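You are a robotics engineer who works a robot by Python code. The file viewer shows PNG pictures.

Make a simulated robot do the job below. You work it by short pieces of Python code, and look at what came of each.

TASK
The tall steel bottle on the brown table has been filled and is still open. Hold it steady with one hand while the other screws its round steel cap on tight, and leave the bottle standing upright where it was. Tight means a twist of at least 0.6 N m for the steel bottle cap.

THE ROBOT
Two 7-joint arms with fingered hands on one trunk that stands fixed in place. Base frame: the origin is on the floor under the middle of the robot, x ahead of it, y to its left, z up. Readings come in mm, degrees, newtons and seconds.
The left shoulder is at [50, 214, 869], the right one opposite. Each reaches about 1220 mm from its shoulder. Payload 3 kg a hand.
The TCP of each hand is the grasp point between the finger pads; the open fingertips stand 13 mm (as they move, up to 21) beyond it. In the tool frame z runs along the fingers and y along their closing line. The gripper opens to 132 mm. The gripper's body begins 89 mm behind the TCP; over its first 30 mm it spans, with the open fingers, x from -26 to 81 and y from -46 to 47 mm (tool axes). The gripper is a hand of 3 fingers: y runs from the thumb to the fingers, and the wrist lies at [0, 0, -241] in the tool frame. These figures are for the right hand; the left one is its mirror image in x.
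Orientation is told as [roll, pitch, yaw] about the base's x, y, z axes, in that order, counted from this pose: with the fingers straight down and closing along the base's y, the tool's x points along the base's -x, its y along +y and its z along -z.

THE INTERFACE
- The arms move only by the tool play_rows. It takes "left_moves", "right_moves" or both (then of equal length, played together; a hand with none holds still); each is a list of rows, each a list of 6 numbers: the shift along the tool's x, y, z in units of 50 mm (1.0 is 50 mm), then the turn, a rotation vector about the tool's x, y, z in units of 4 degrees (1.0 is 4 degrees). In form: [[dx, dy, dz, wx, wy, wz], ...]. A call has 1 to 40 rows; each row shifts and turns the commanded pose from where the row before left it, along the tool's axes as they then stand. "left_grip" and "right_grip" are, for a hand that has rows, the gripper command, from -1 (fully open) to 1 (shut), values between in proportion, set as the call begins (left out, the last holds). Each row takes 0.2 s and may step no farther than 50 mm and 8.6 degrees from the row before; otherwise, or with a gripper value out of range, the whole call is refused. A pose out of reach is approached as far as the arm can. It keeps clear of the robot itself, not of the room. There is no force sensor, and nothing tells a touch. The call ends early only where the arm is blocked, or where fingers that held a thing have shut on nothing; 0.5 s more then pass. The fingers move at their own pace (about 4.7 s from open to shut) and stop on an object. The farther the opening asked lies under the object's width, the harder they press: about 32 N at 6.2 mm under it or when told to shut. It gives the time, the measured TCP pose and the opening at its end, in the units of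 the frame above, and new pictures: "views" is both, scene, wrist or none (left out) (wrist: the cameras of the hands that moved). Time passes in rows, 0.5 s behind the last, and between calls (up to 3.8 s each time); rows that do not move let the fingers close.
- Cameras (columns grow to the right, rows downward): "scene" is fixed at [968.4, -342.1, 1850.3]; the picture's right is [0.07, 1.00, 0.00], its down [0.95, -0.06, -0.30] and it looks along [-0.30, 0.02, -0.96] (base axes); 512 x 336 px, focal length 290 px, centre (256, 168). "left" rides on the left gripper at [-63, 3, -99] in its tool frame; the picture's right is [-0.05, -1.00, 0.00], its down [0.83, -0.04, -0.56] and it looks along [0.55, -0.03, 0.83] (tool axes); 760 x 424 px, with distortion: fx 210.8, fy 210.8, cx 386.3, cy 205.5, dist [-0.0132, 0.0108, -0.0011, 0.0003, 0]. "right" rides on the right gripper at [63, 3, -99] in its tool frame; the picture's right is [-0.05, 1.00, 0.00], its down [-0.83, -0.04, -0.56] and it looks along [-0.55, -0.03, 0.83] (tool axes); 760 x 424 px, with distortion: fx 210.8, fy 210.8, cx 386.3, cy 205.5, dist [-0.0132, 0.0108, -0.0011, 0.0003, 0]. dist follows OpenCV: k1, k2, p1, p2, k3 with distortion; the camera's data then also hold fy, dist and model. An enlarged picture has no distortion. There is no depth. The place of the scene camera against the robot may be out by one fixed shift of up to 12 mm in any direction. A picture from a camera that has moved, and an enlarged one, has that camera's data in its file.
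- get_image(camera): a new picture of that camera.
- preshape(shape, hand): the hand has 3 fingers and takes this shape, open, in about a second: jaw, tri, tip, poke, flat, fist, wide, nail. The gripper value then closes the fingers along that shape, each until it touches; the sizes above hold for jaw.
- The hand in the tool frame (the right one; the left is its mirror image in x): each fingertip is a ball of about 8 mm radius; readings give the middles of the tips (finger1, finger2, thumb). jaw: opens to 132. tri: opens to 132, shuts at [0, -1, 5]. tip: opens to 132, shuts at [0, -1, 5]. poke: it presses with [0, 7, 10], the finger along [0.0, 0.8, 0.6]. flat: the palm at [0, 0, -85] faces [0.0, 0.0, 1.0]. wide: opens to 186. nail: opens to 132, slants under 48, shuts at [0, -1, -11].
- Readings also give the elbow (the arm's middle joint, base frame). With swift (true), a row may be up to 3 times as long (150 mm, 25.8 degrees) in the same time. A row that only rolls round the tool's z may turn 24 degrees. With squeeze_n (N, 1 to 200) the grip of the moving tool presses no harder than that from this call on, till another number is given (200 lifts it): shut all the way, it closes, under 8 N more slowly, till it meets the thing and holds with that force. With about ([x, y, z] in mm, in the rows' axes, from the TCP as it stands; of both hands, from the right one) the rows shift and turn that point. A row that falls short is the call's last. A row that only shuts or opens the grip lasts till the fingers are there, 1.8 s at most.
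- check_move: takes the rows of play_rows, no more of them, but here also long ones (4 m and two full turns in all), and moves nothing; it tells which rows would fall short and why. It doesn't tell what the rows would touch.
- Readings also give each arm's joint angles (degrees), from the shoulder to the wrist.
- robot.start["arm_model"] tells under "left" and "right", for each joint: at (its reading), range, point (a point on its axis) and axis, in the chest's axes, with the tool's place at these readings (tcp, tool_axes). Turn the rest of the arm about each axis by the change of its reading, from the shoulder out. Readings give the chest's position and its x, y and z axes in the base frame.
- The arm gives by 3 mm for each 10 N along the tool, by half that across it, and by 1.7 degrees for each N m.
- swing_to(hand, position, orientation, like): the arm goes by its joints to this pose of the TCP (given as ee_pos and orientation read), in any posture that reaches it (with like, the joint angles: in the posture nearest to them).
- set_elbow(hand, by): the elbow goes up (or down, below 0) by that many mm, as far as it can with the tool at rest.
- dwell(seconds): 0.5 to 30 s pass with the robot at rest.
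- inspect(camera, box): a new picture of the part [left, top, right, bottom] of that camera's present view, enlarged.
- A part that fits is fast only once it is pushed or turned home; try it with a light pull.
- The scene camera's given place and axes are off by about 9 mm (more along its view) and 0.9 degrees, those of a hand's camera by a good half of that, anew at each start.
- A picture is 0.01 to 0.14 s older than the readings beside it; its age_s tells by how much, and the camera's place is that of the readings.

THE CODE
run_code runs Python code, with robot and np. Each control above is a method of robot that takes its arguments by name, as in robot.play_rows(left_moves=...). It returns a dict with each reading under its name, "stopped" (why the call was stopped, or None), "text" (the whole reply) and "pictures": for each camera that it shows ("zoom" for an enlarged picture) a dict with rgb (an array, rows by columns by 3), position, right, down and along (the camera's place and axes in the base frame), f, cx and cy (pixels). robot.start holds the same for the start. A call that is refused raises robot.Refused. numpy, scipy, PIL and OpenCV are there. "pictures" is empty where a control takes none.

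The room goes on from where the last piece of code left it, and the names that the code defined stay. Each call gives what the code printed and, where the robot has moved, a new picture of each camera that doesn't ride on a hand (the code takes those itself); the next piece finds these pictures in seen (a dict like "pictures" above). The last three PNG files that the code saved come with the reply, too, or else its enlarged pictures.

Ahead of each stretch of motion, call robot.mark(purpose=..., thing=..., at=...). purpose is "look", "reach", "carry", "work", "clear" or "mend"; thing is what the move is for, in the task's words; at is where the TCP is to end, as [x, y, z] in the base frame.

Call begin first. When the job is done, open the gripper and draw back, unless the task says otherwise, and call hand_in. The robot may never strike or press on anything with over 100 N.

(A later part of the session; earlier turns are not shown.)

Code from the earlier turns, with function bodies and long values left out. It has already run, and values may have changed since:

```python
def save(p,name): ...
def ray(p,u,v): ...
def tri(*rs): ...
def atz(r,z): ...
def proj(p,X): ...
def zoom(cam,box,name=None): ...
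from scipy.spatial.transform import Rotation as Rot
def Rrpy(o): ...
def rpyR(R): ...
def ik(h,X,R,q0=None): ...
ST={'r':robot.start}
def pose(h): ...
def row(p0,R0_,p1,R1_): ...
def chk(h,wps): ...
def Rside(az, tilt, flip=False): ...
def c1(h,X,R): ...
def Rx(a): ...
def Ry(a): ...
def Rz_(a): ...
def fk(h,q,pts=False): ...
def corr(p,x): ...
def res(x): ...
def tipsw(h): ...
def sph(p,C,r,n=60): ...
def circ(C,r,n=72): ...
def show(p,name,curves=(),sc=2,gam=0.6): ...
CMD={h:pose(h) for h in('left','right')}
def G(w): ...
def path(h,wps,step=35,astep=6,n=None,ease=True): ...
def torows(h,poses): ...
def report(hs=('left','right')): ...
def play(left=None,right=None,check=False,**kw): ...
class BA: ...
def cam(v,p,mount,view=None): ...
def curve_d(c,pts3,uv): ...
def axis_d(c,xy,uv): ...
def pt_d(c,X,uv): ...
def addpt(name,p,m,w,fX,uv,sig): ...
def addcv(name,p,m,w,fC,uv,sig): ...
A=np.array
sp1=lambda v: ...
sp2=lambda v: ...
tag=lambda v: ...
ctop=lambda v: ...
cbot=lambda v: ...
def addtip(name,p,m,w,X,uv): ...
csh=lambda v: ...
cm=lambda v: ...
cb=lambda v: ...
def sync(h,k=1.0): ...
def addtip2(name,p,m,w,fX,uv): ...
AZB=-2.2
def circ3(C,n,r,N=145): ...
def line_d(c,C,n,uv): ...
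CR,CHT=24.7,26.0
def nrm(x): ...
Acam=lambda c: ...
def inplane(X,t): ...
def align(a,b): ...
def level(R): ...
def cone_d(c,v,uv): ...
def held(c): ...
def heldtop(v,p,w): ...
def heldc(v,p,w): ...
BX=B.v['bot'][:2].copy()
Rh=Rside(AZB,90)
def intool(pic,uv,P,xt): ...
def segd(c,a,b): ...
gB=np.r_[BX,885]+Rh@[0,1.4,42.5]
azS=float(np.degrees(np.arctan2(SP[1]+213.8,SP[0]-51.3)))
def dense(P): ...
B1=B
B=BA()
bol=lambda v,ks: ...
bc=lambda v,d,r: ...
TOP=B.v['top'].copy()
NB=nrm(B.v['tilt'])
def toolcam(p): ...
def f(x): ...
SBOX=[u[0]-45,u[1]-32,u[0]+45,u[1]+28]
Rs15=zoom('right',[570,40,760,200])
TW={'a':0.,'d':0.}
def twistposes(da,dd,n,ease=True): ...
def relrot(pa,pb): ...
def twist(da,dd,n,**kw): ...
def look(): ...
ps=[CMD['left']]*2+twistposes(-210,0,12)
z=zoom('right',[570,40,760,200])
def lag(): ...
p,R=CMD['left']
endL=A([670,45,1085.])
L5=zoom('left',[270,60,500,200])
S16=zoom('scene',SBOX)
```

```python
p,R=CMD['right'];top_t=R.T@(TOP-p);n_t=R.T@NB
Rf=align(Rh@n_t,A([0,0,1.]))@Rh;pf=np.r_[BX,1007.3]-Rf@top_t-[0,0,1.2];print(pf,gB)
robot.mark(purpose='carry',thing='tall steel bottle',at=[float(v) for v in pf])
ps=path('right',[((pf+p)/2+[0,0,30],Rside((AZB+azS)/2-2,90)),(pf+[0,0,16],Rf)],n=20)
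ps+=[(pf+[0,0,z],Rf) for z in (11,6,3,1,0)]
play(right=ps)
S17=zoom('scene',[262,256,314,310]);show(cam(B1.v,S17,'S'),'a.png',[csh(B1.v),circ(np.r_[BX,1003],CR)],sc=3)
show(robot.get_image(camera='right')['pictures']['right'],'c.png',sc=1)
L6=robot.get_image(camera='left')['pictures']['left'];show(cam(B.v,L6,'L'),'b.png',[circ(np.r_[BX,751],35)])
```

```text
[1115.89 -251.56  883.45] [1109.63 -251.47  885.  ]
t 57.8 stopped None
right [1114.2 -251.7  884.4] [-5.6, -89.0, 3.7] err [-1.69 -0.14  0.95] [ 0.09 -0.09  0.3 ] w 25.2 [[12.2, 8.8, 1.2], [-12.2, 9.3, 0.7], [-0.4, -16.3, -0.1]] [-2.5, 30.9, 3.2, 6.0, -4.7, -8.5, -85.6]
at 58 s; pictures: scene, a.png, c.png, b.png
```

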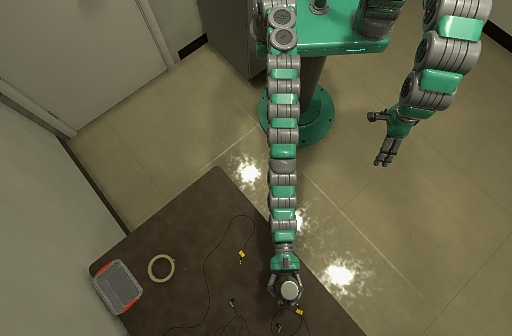

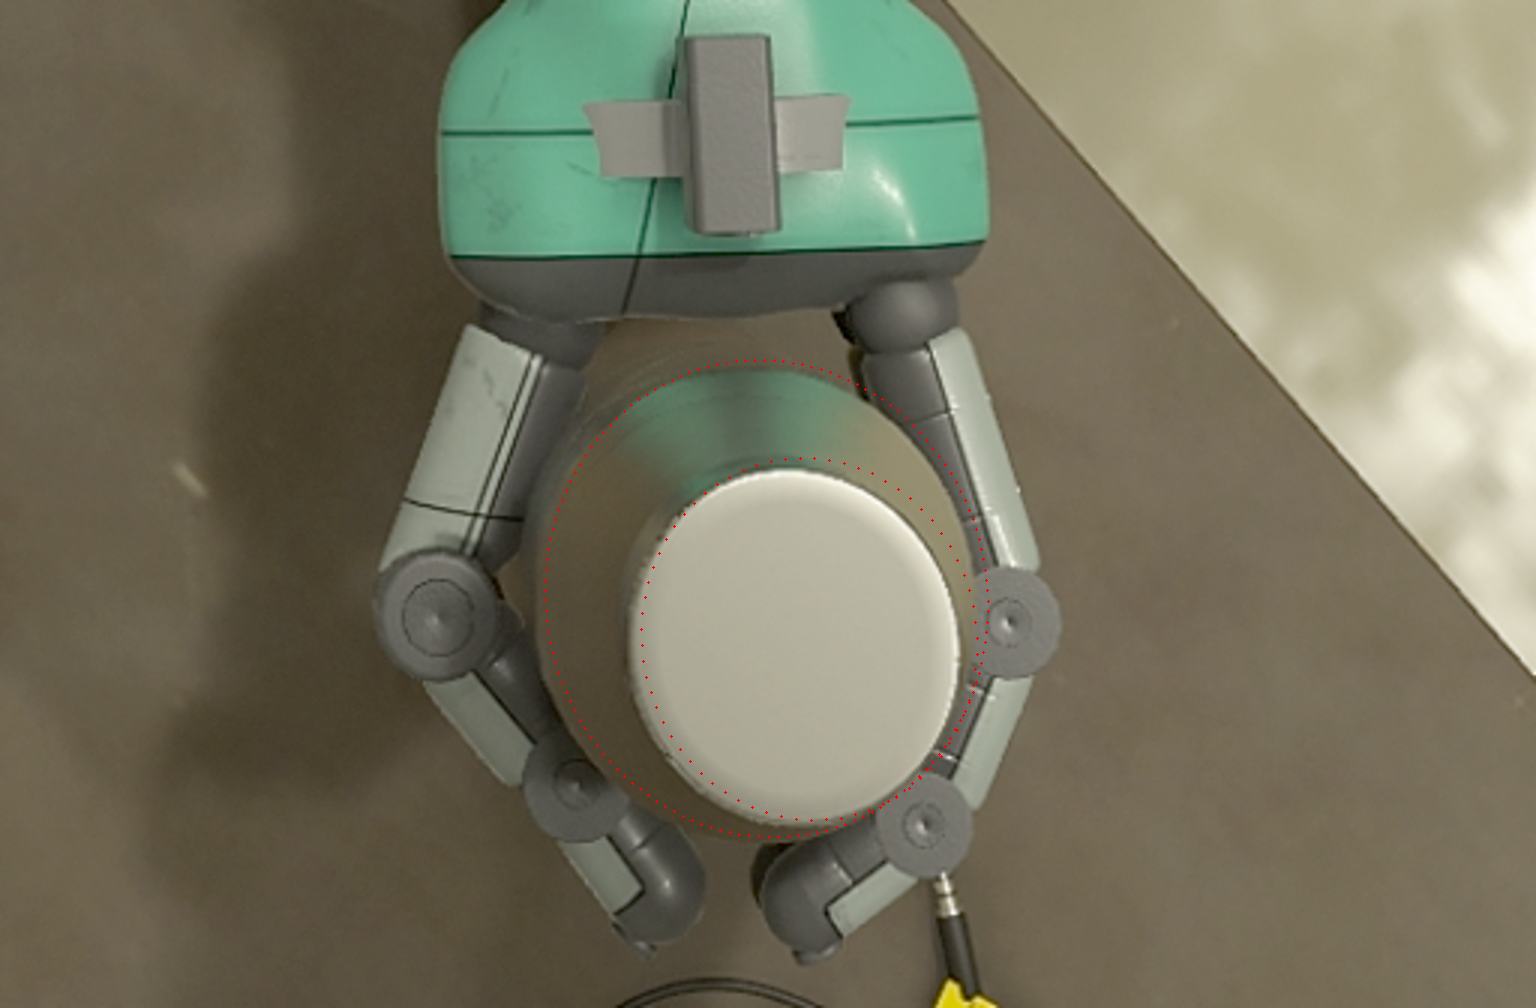

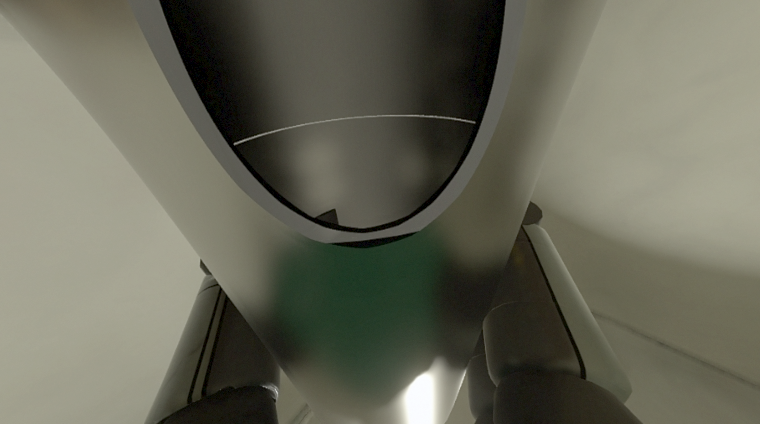

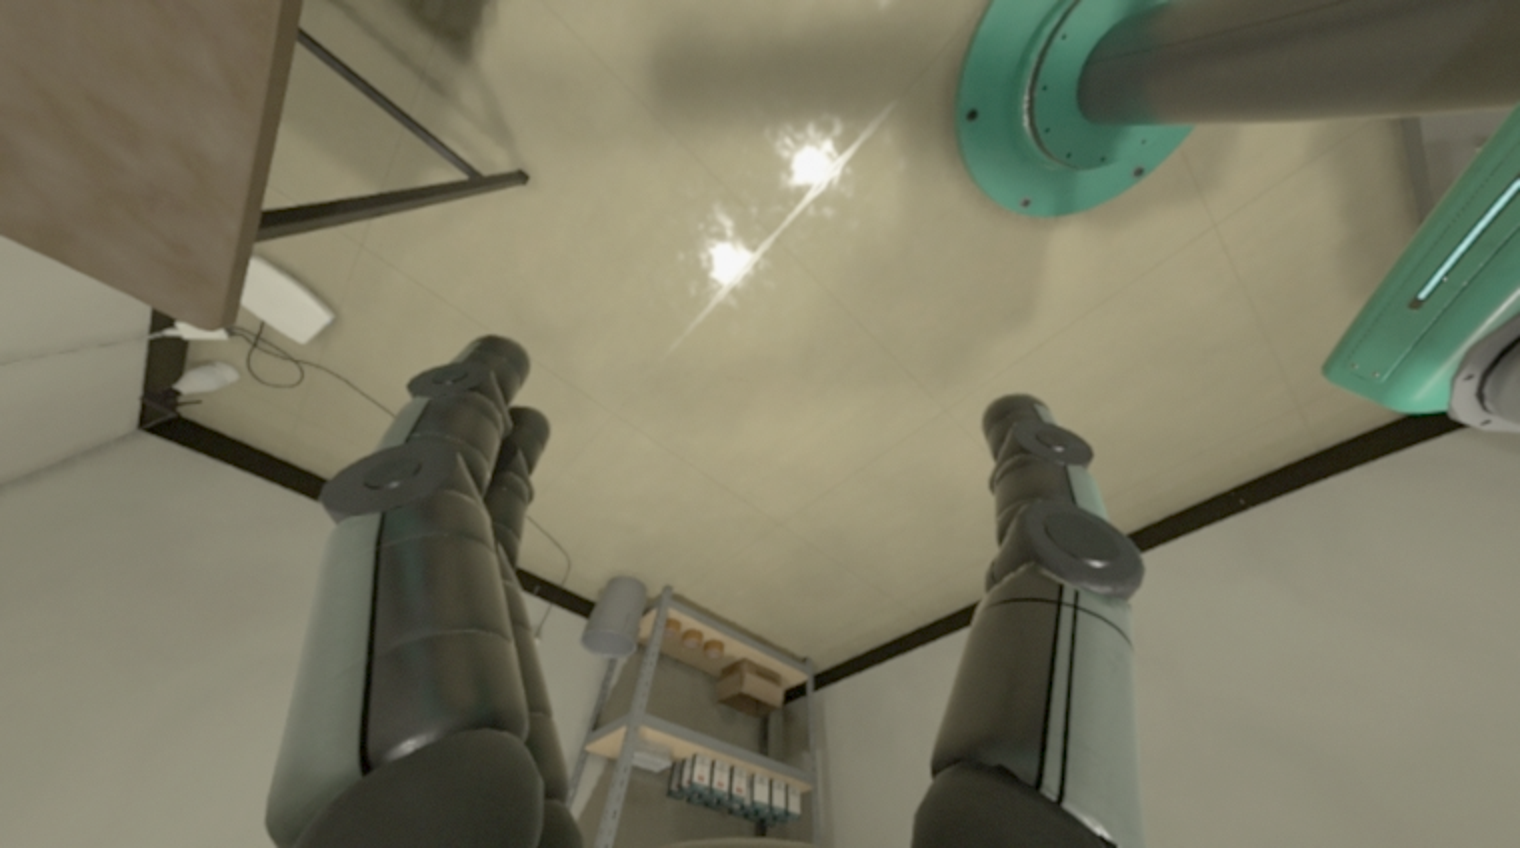

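```python
p,R=CMD['right'];endR=p-170*Rh[:,2]+[0,0,35]
robot.mark(purpose='clear',thing='tall steel bottle',at=[float(v) for v in endR])
play(right=[(p,R)]*14,right_grip=-1)
ft=A(ST['r']['right_fingertips'])
if np.min(np.abs(ft[:,1]))>50:
    play(right=path('right',[(p-80*Rh[:,2]+[0,0,8],R),(endR,R)],n=9))
S18=zoom('scene',[262,256,314,310]);show(cam(B1.v,S18,'S'),'a.png',[csh(B1.v),circ(np.r_[BX,1003],CR)],sc=2)
R18=robot.get_image(camera='right')['pictures']['right'];show(cam(B1.v,R18,'R'),'b.png',[csh(B1.v)],sc=1)
uu=proj(R18,np.r_[BX,985])[0];R19=zoom('right',[uu[0]-65,uu[1]-36,uu[0]+65,uu[1]+36]);show(R19,'c.png')
```

```text
t 62.5 stopped None
right [1114.2 -251.8  884.5] [-6.0, -89.0, 3.6] err [-1.69 -0.24  1.05] [ 0.08 -0.09 -0.2 ] w 132.0 [[12.5, 73.7, 5.9], [-12.4, 74.2, 5.6], [-0.4, -74.4, 3.7]] [-3.6, 30.9, 3.8, 5.9, -3.9, -8.4, -86.3]
t 64.8 stopped None
right [ 945.4 -246.4  917.5] [-6.7, -89.1, 4.4] err [-0.61 -1.37 -0.95] [ 0.07 -0.19 -0.1 ] w 132.0 [[12.5, 73.7, 5.9], [-12.4, 74.2, 5.6], [-0.4, -74.4, 3.7]] [-3.2, 19.8, 6.2, 24.0, -5.6, -21.5, -94.2]
at 65 s; pictures: scene, a.png, b.png, c.png
```

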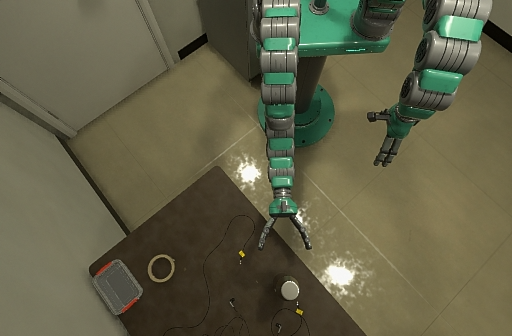

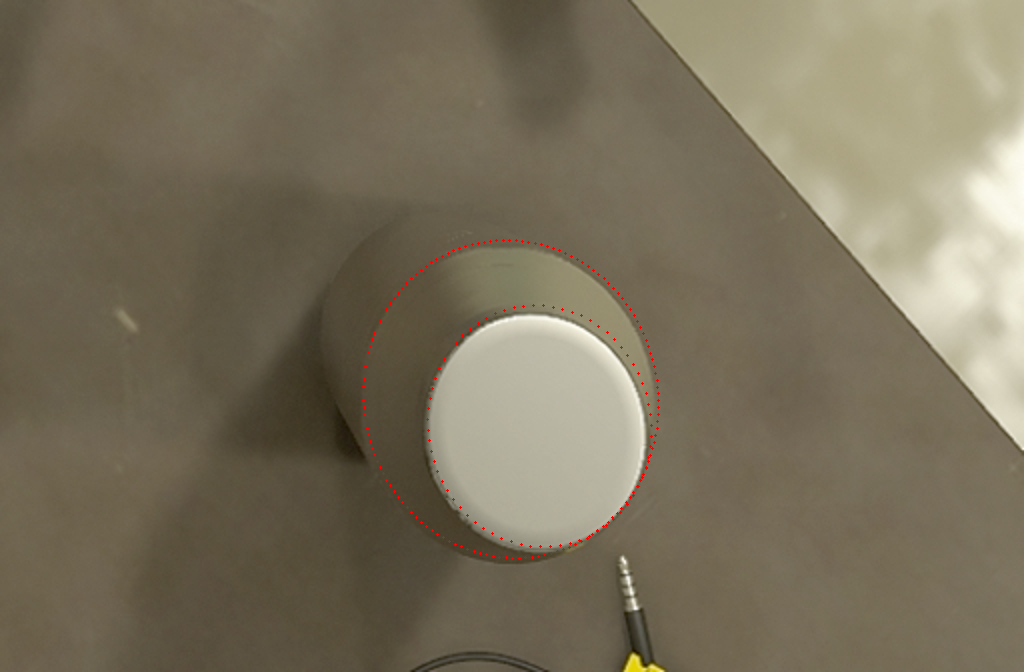

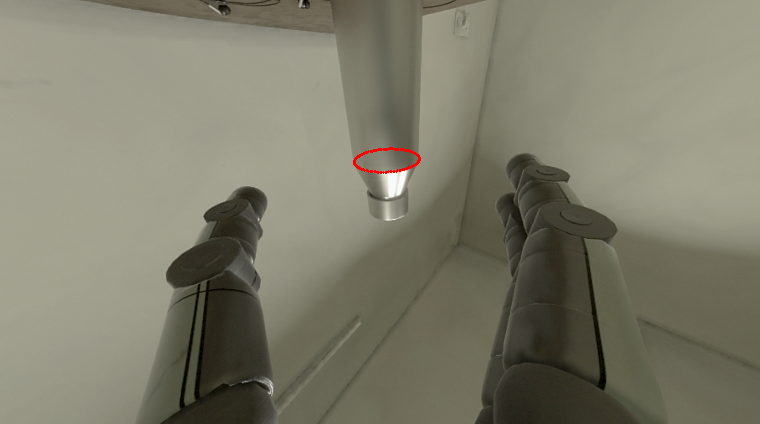

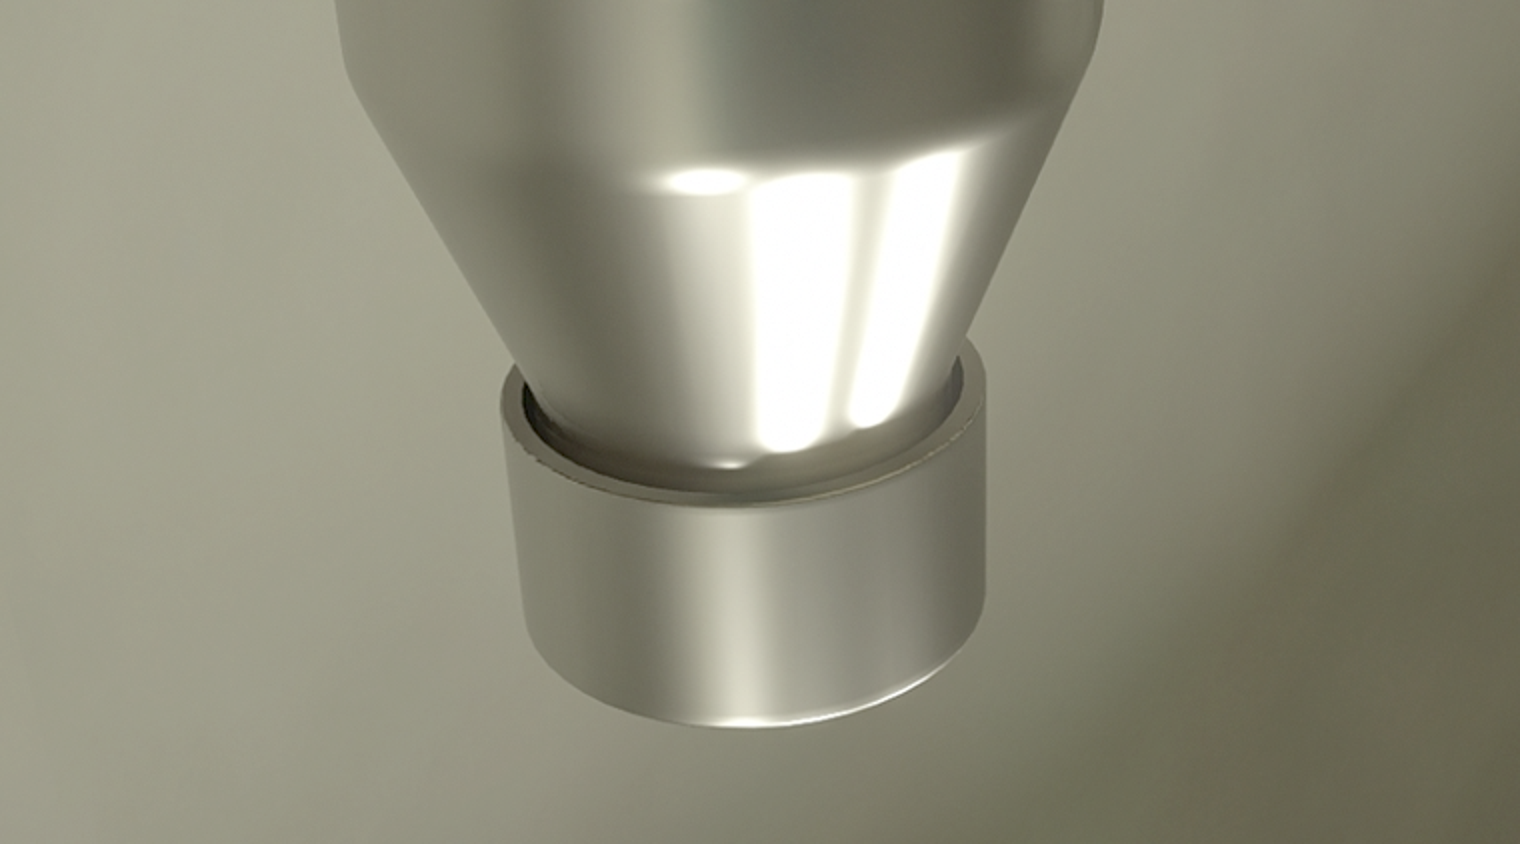

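Request:
hand_in()

```text
Handed in.
```

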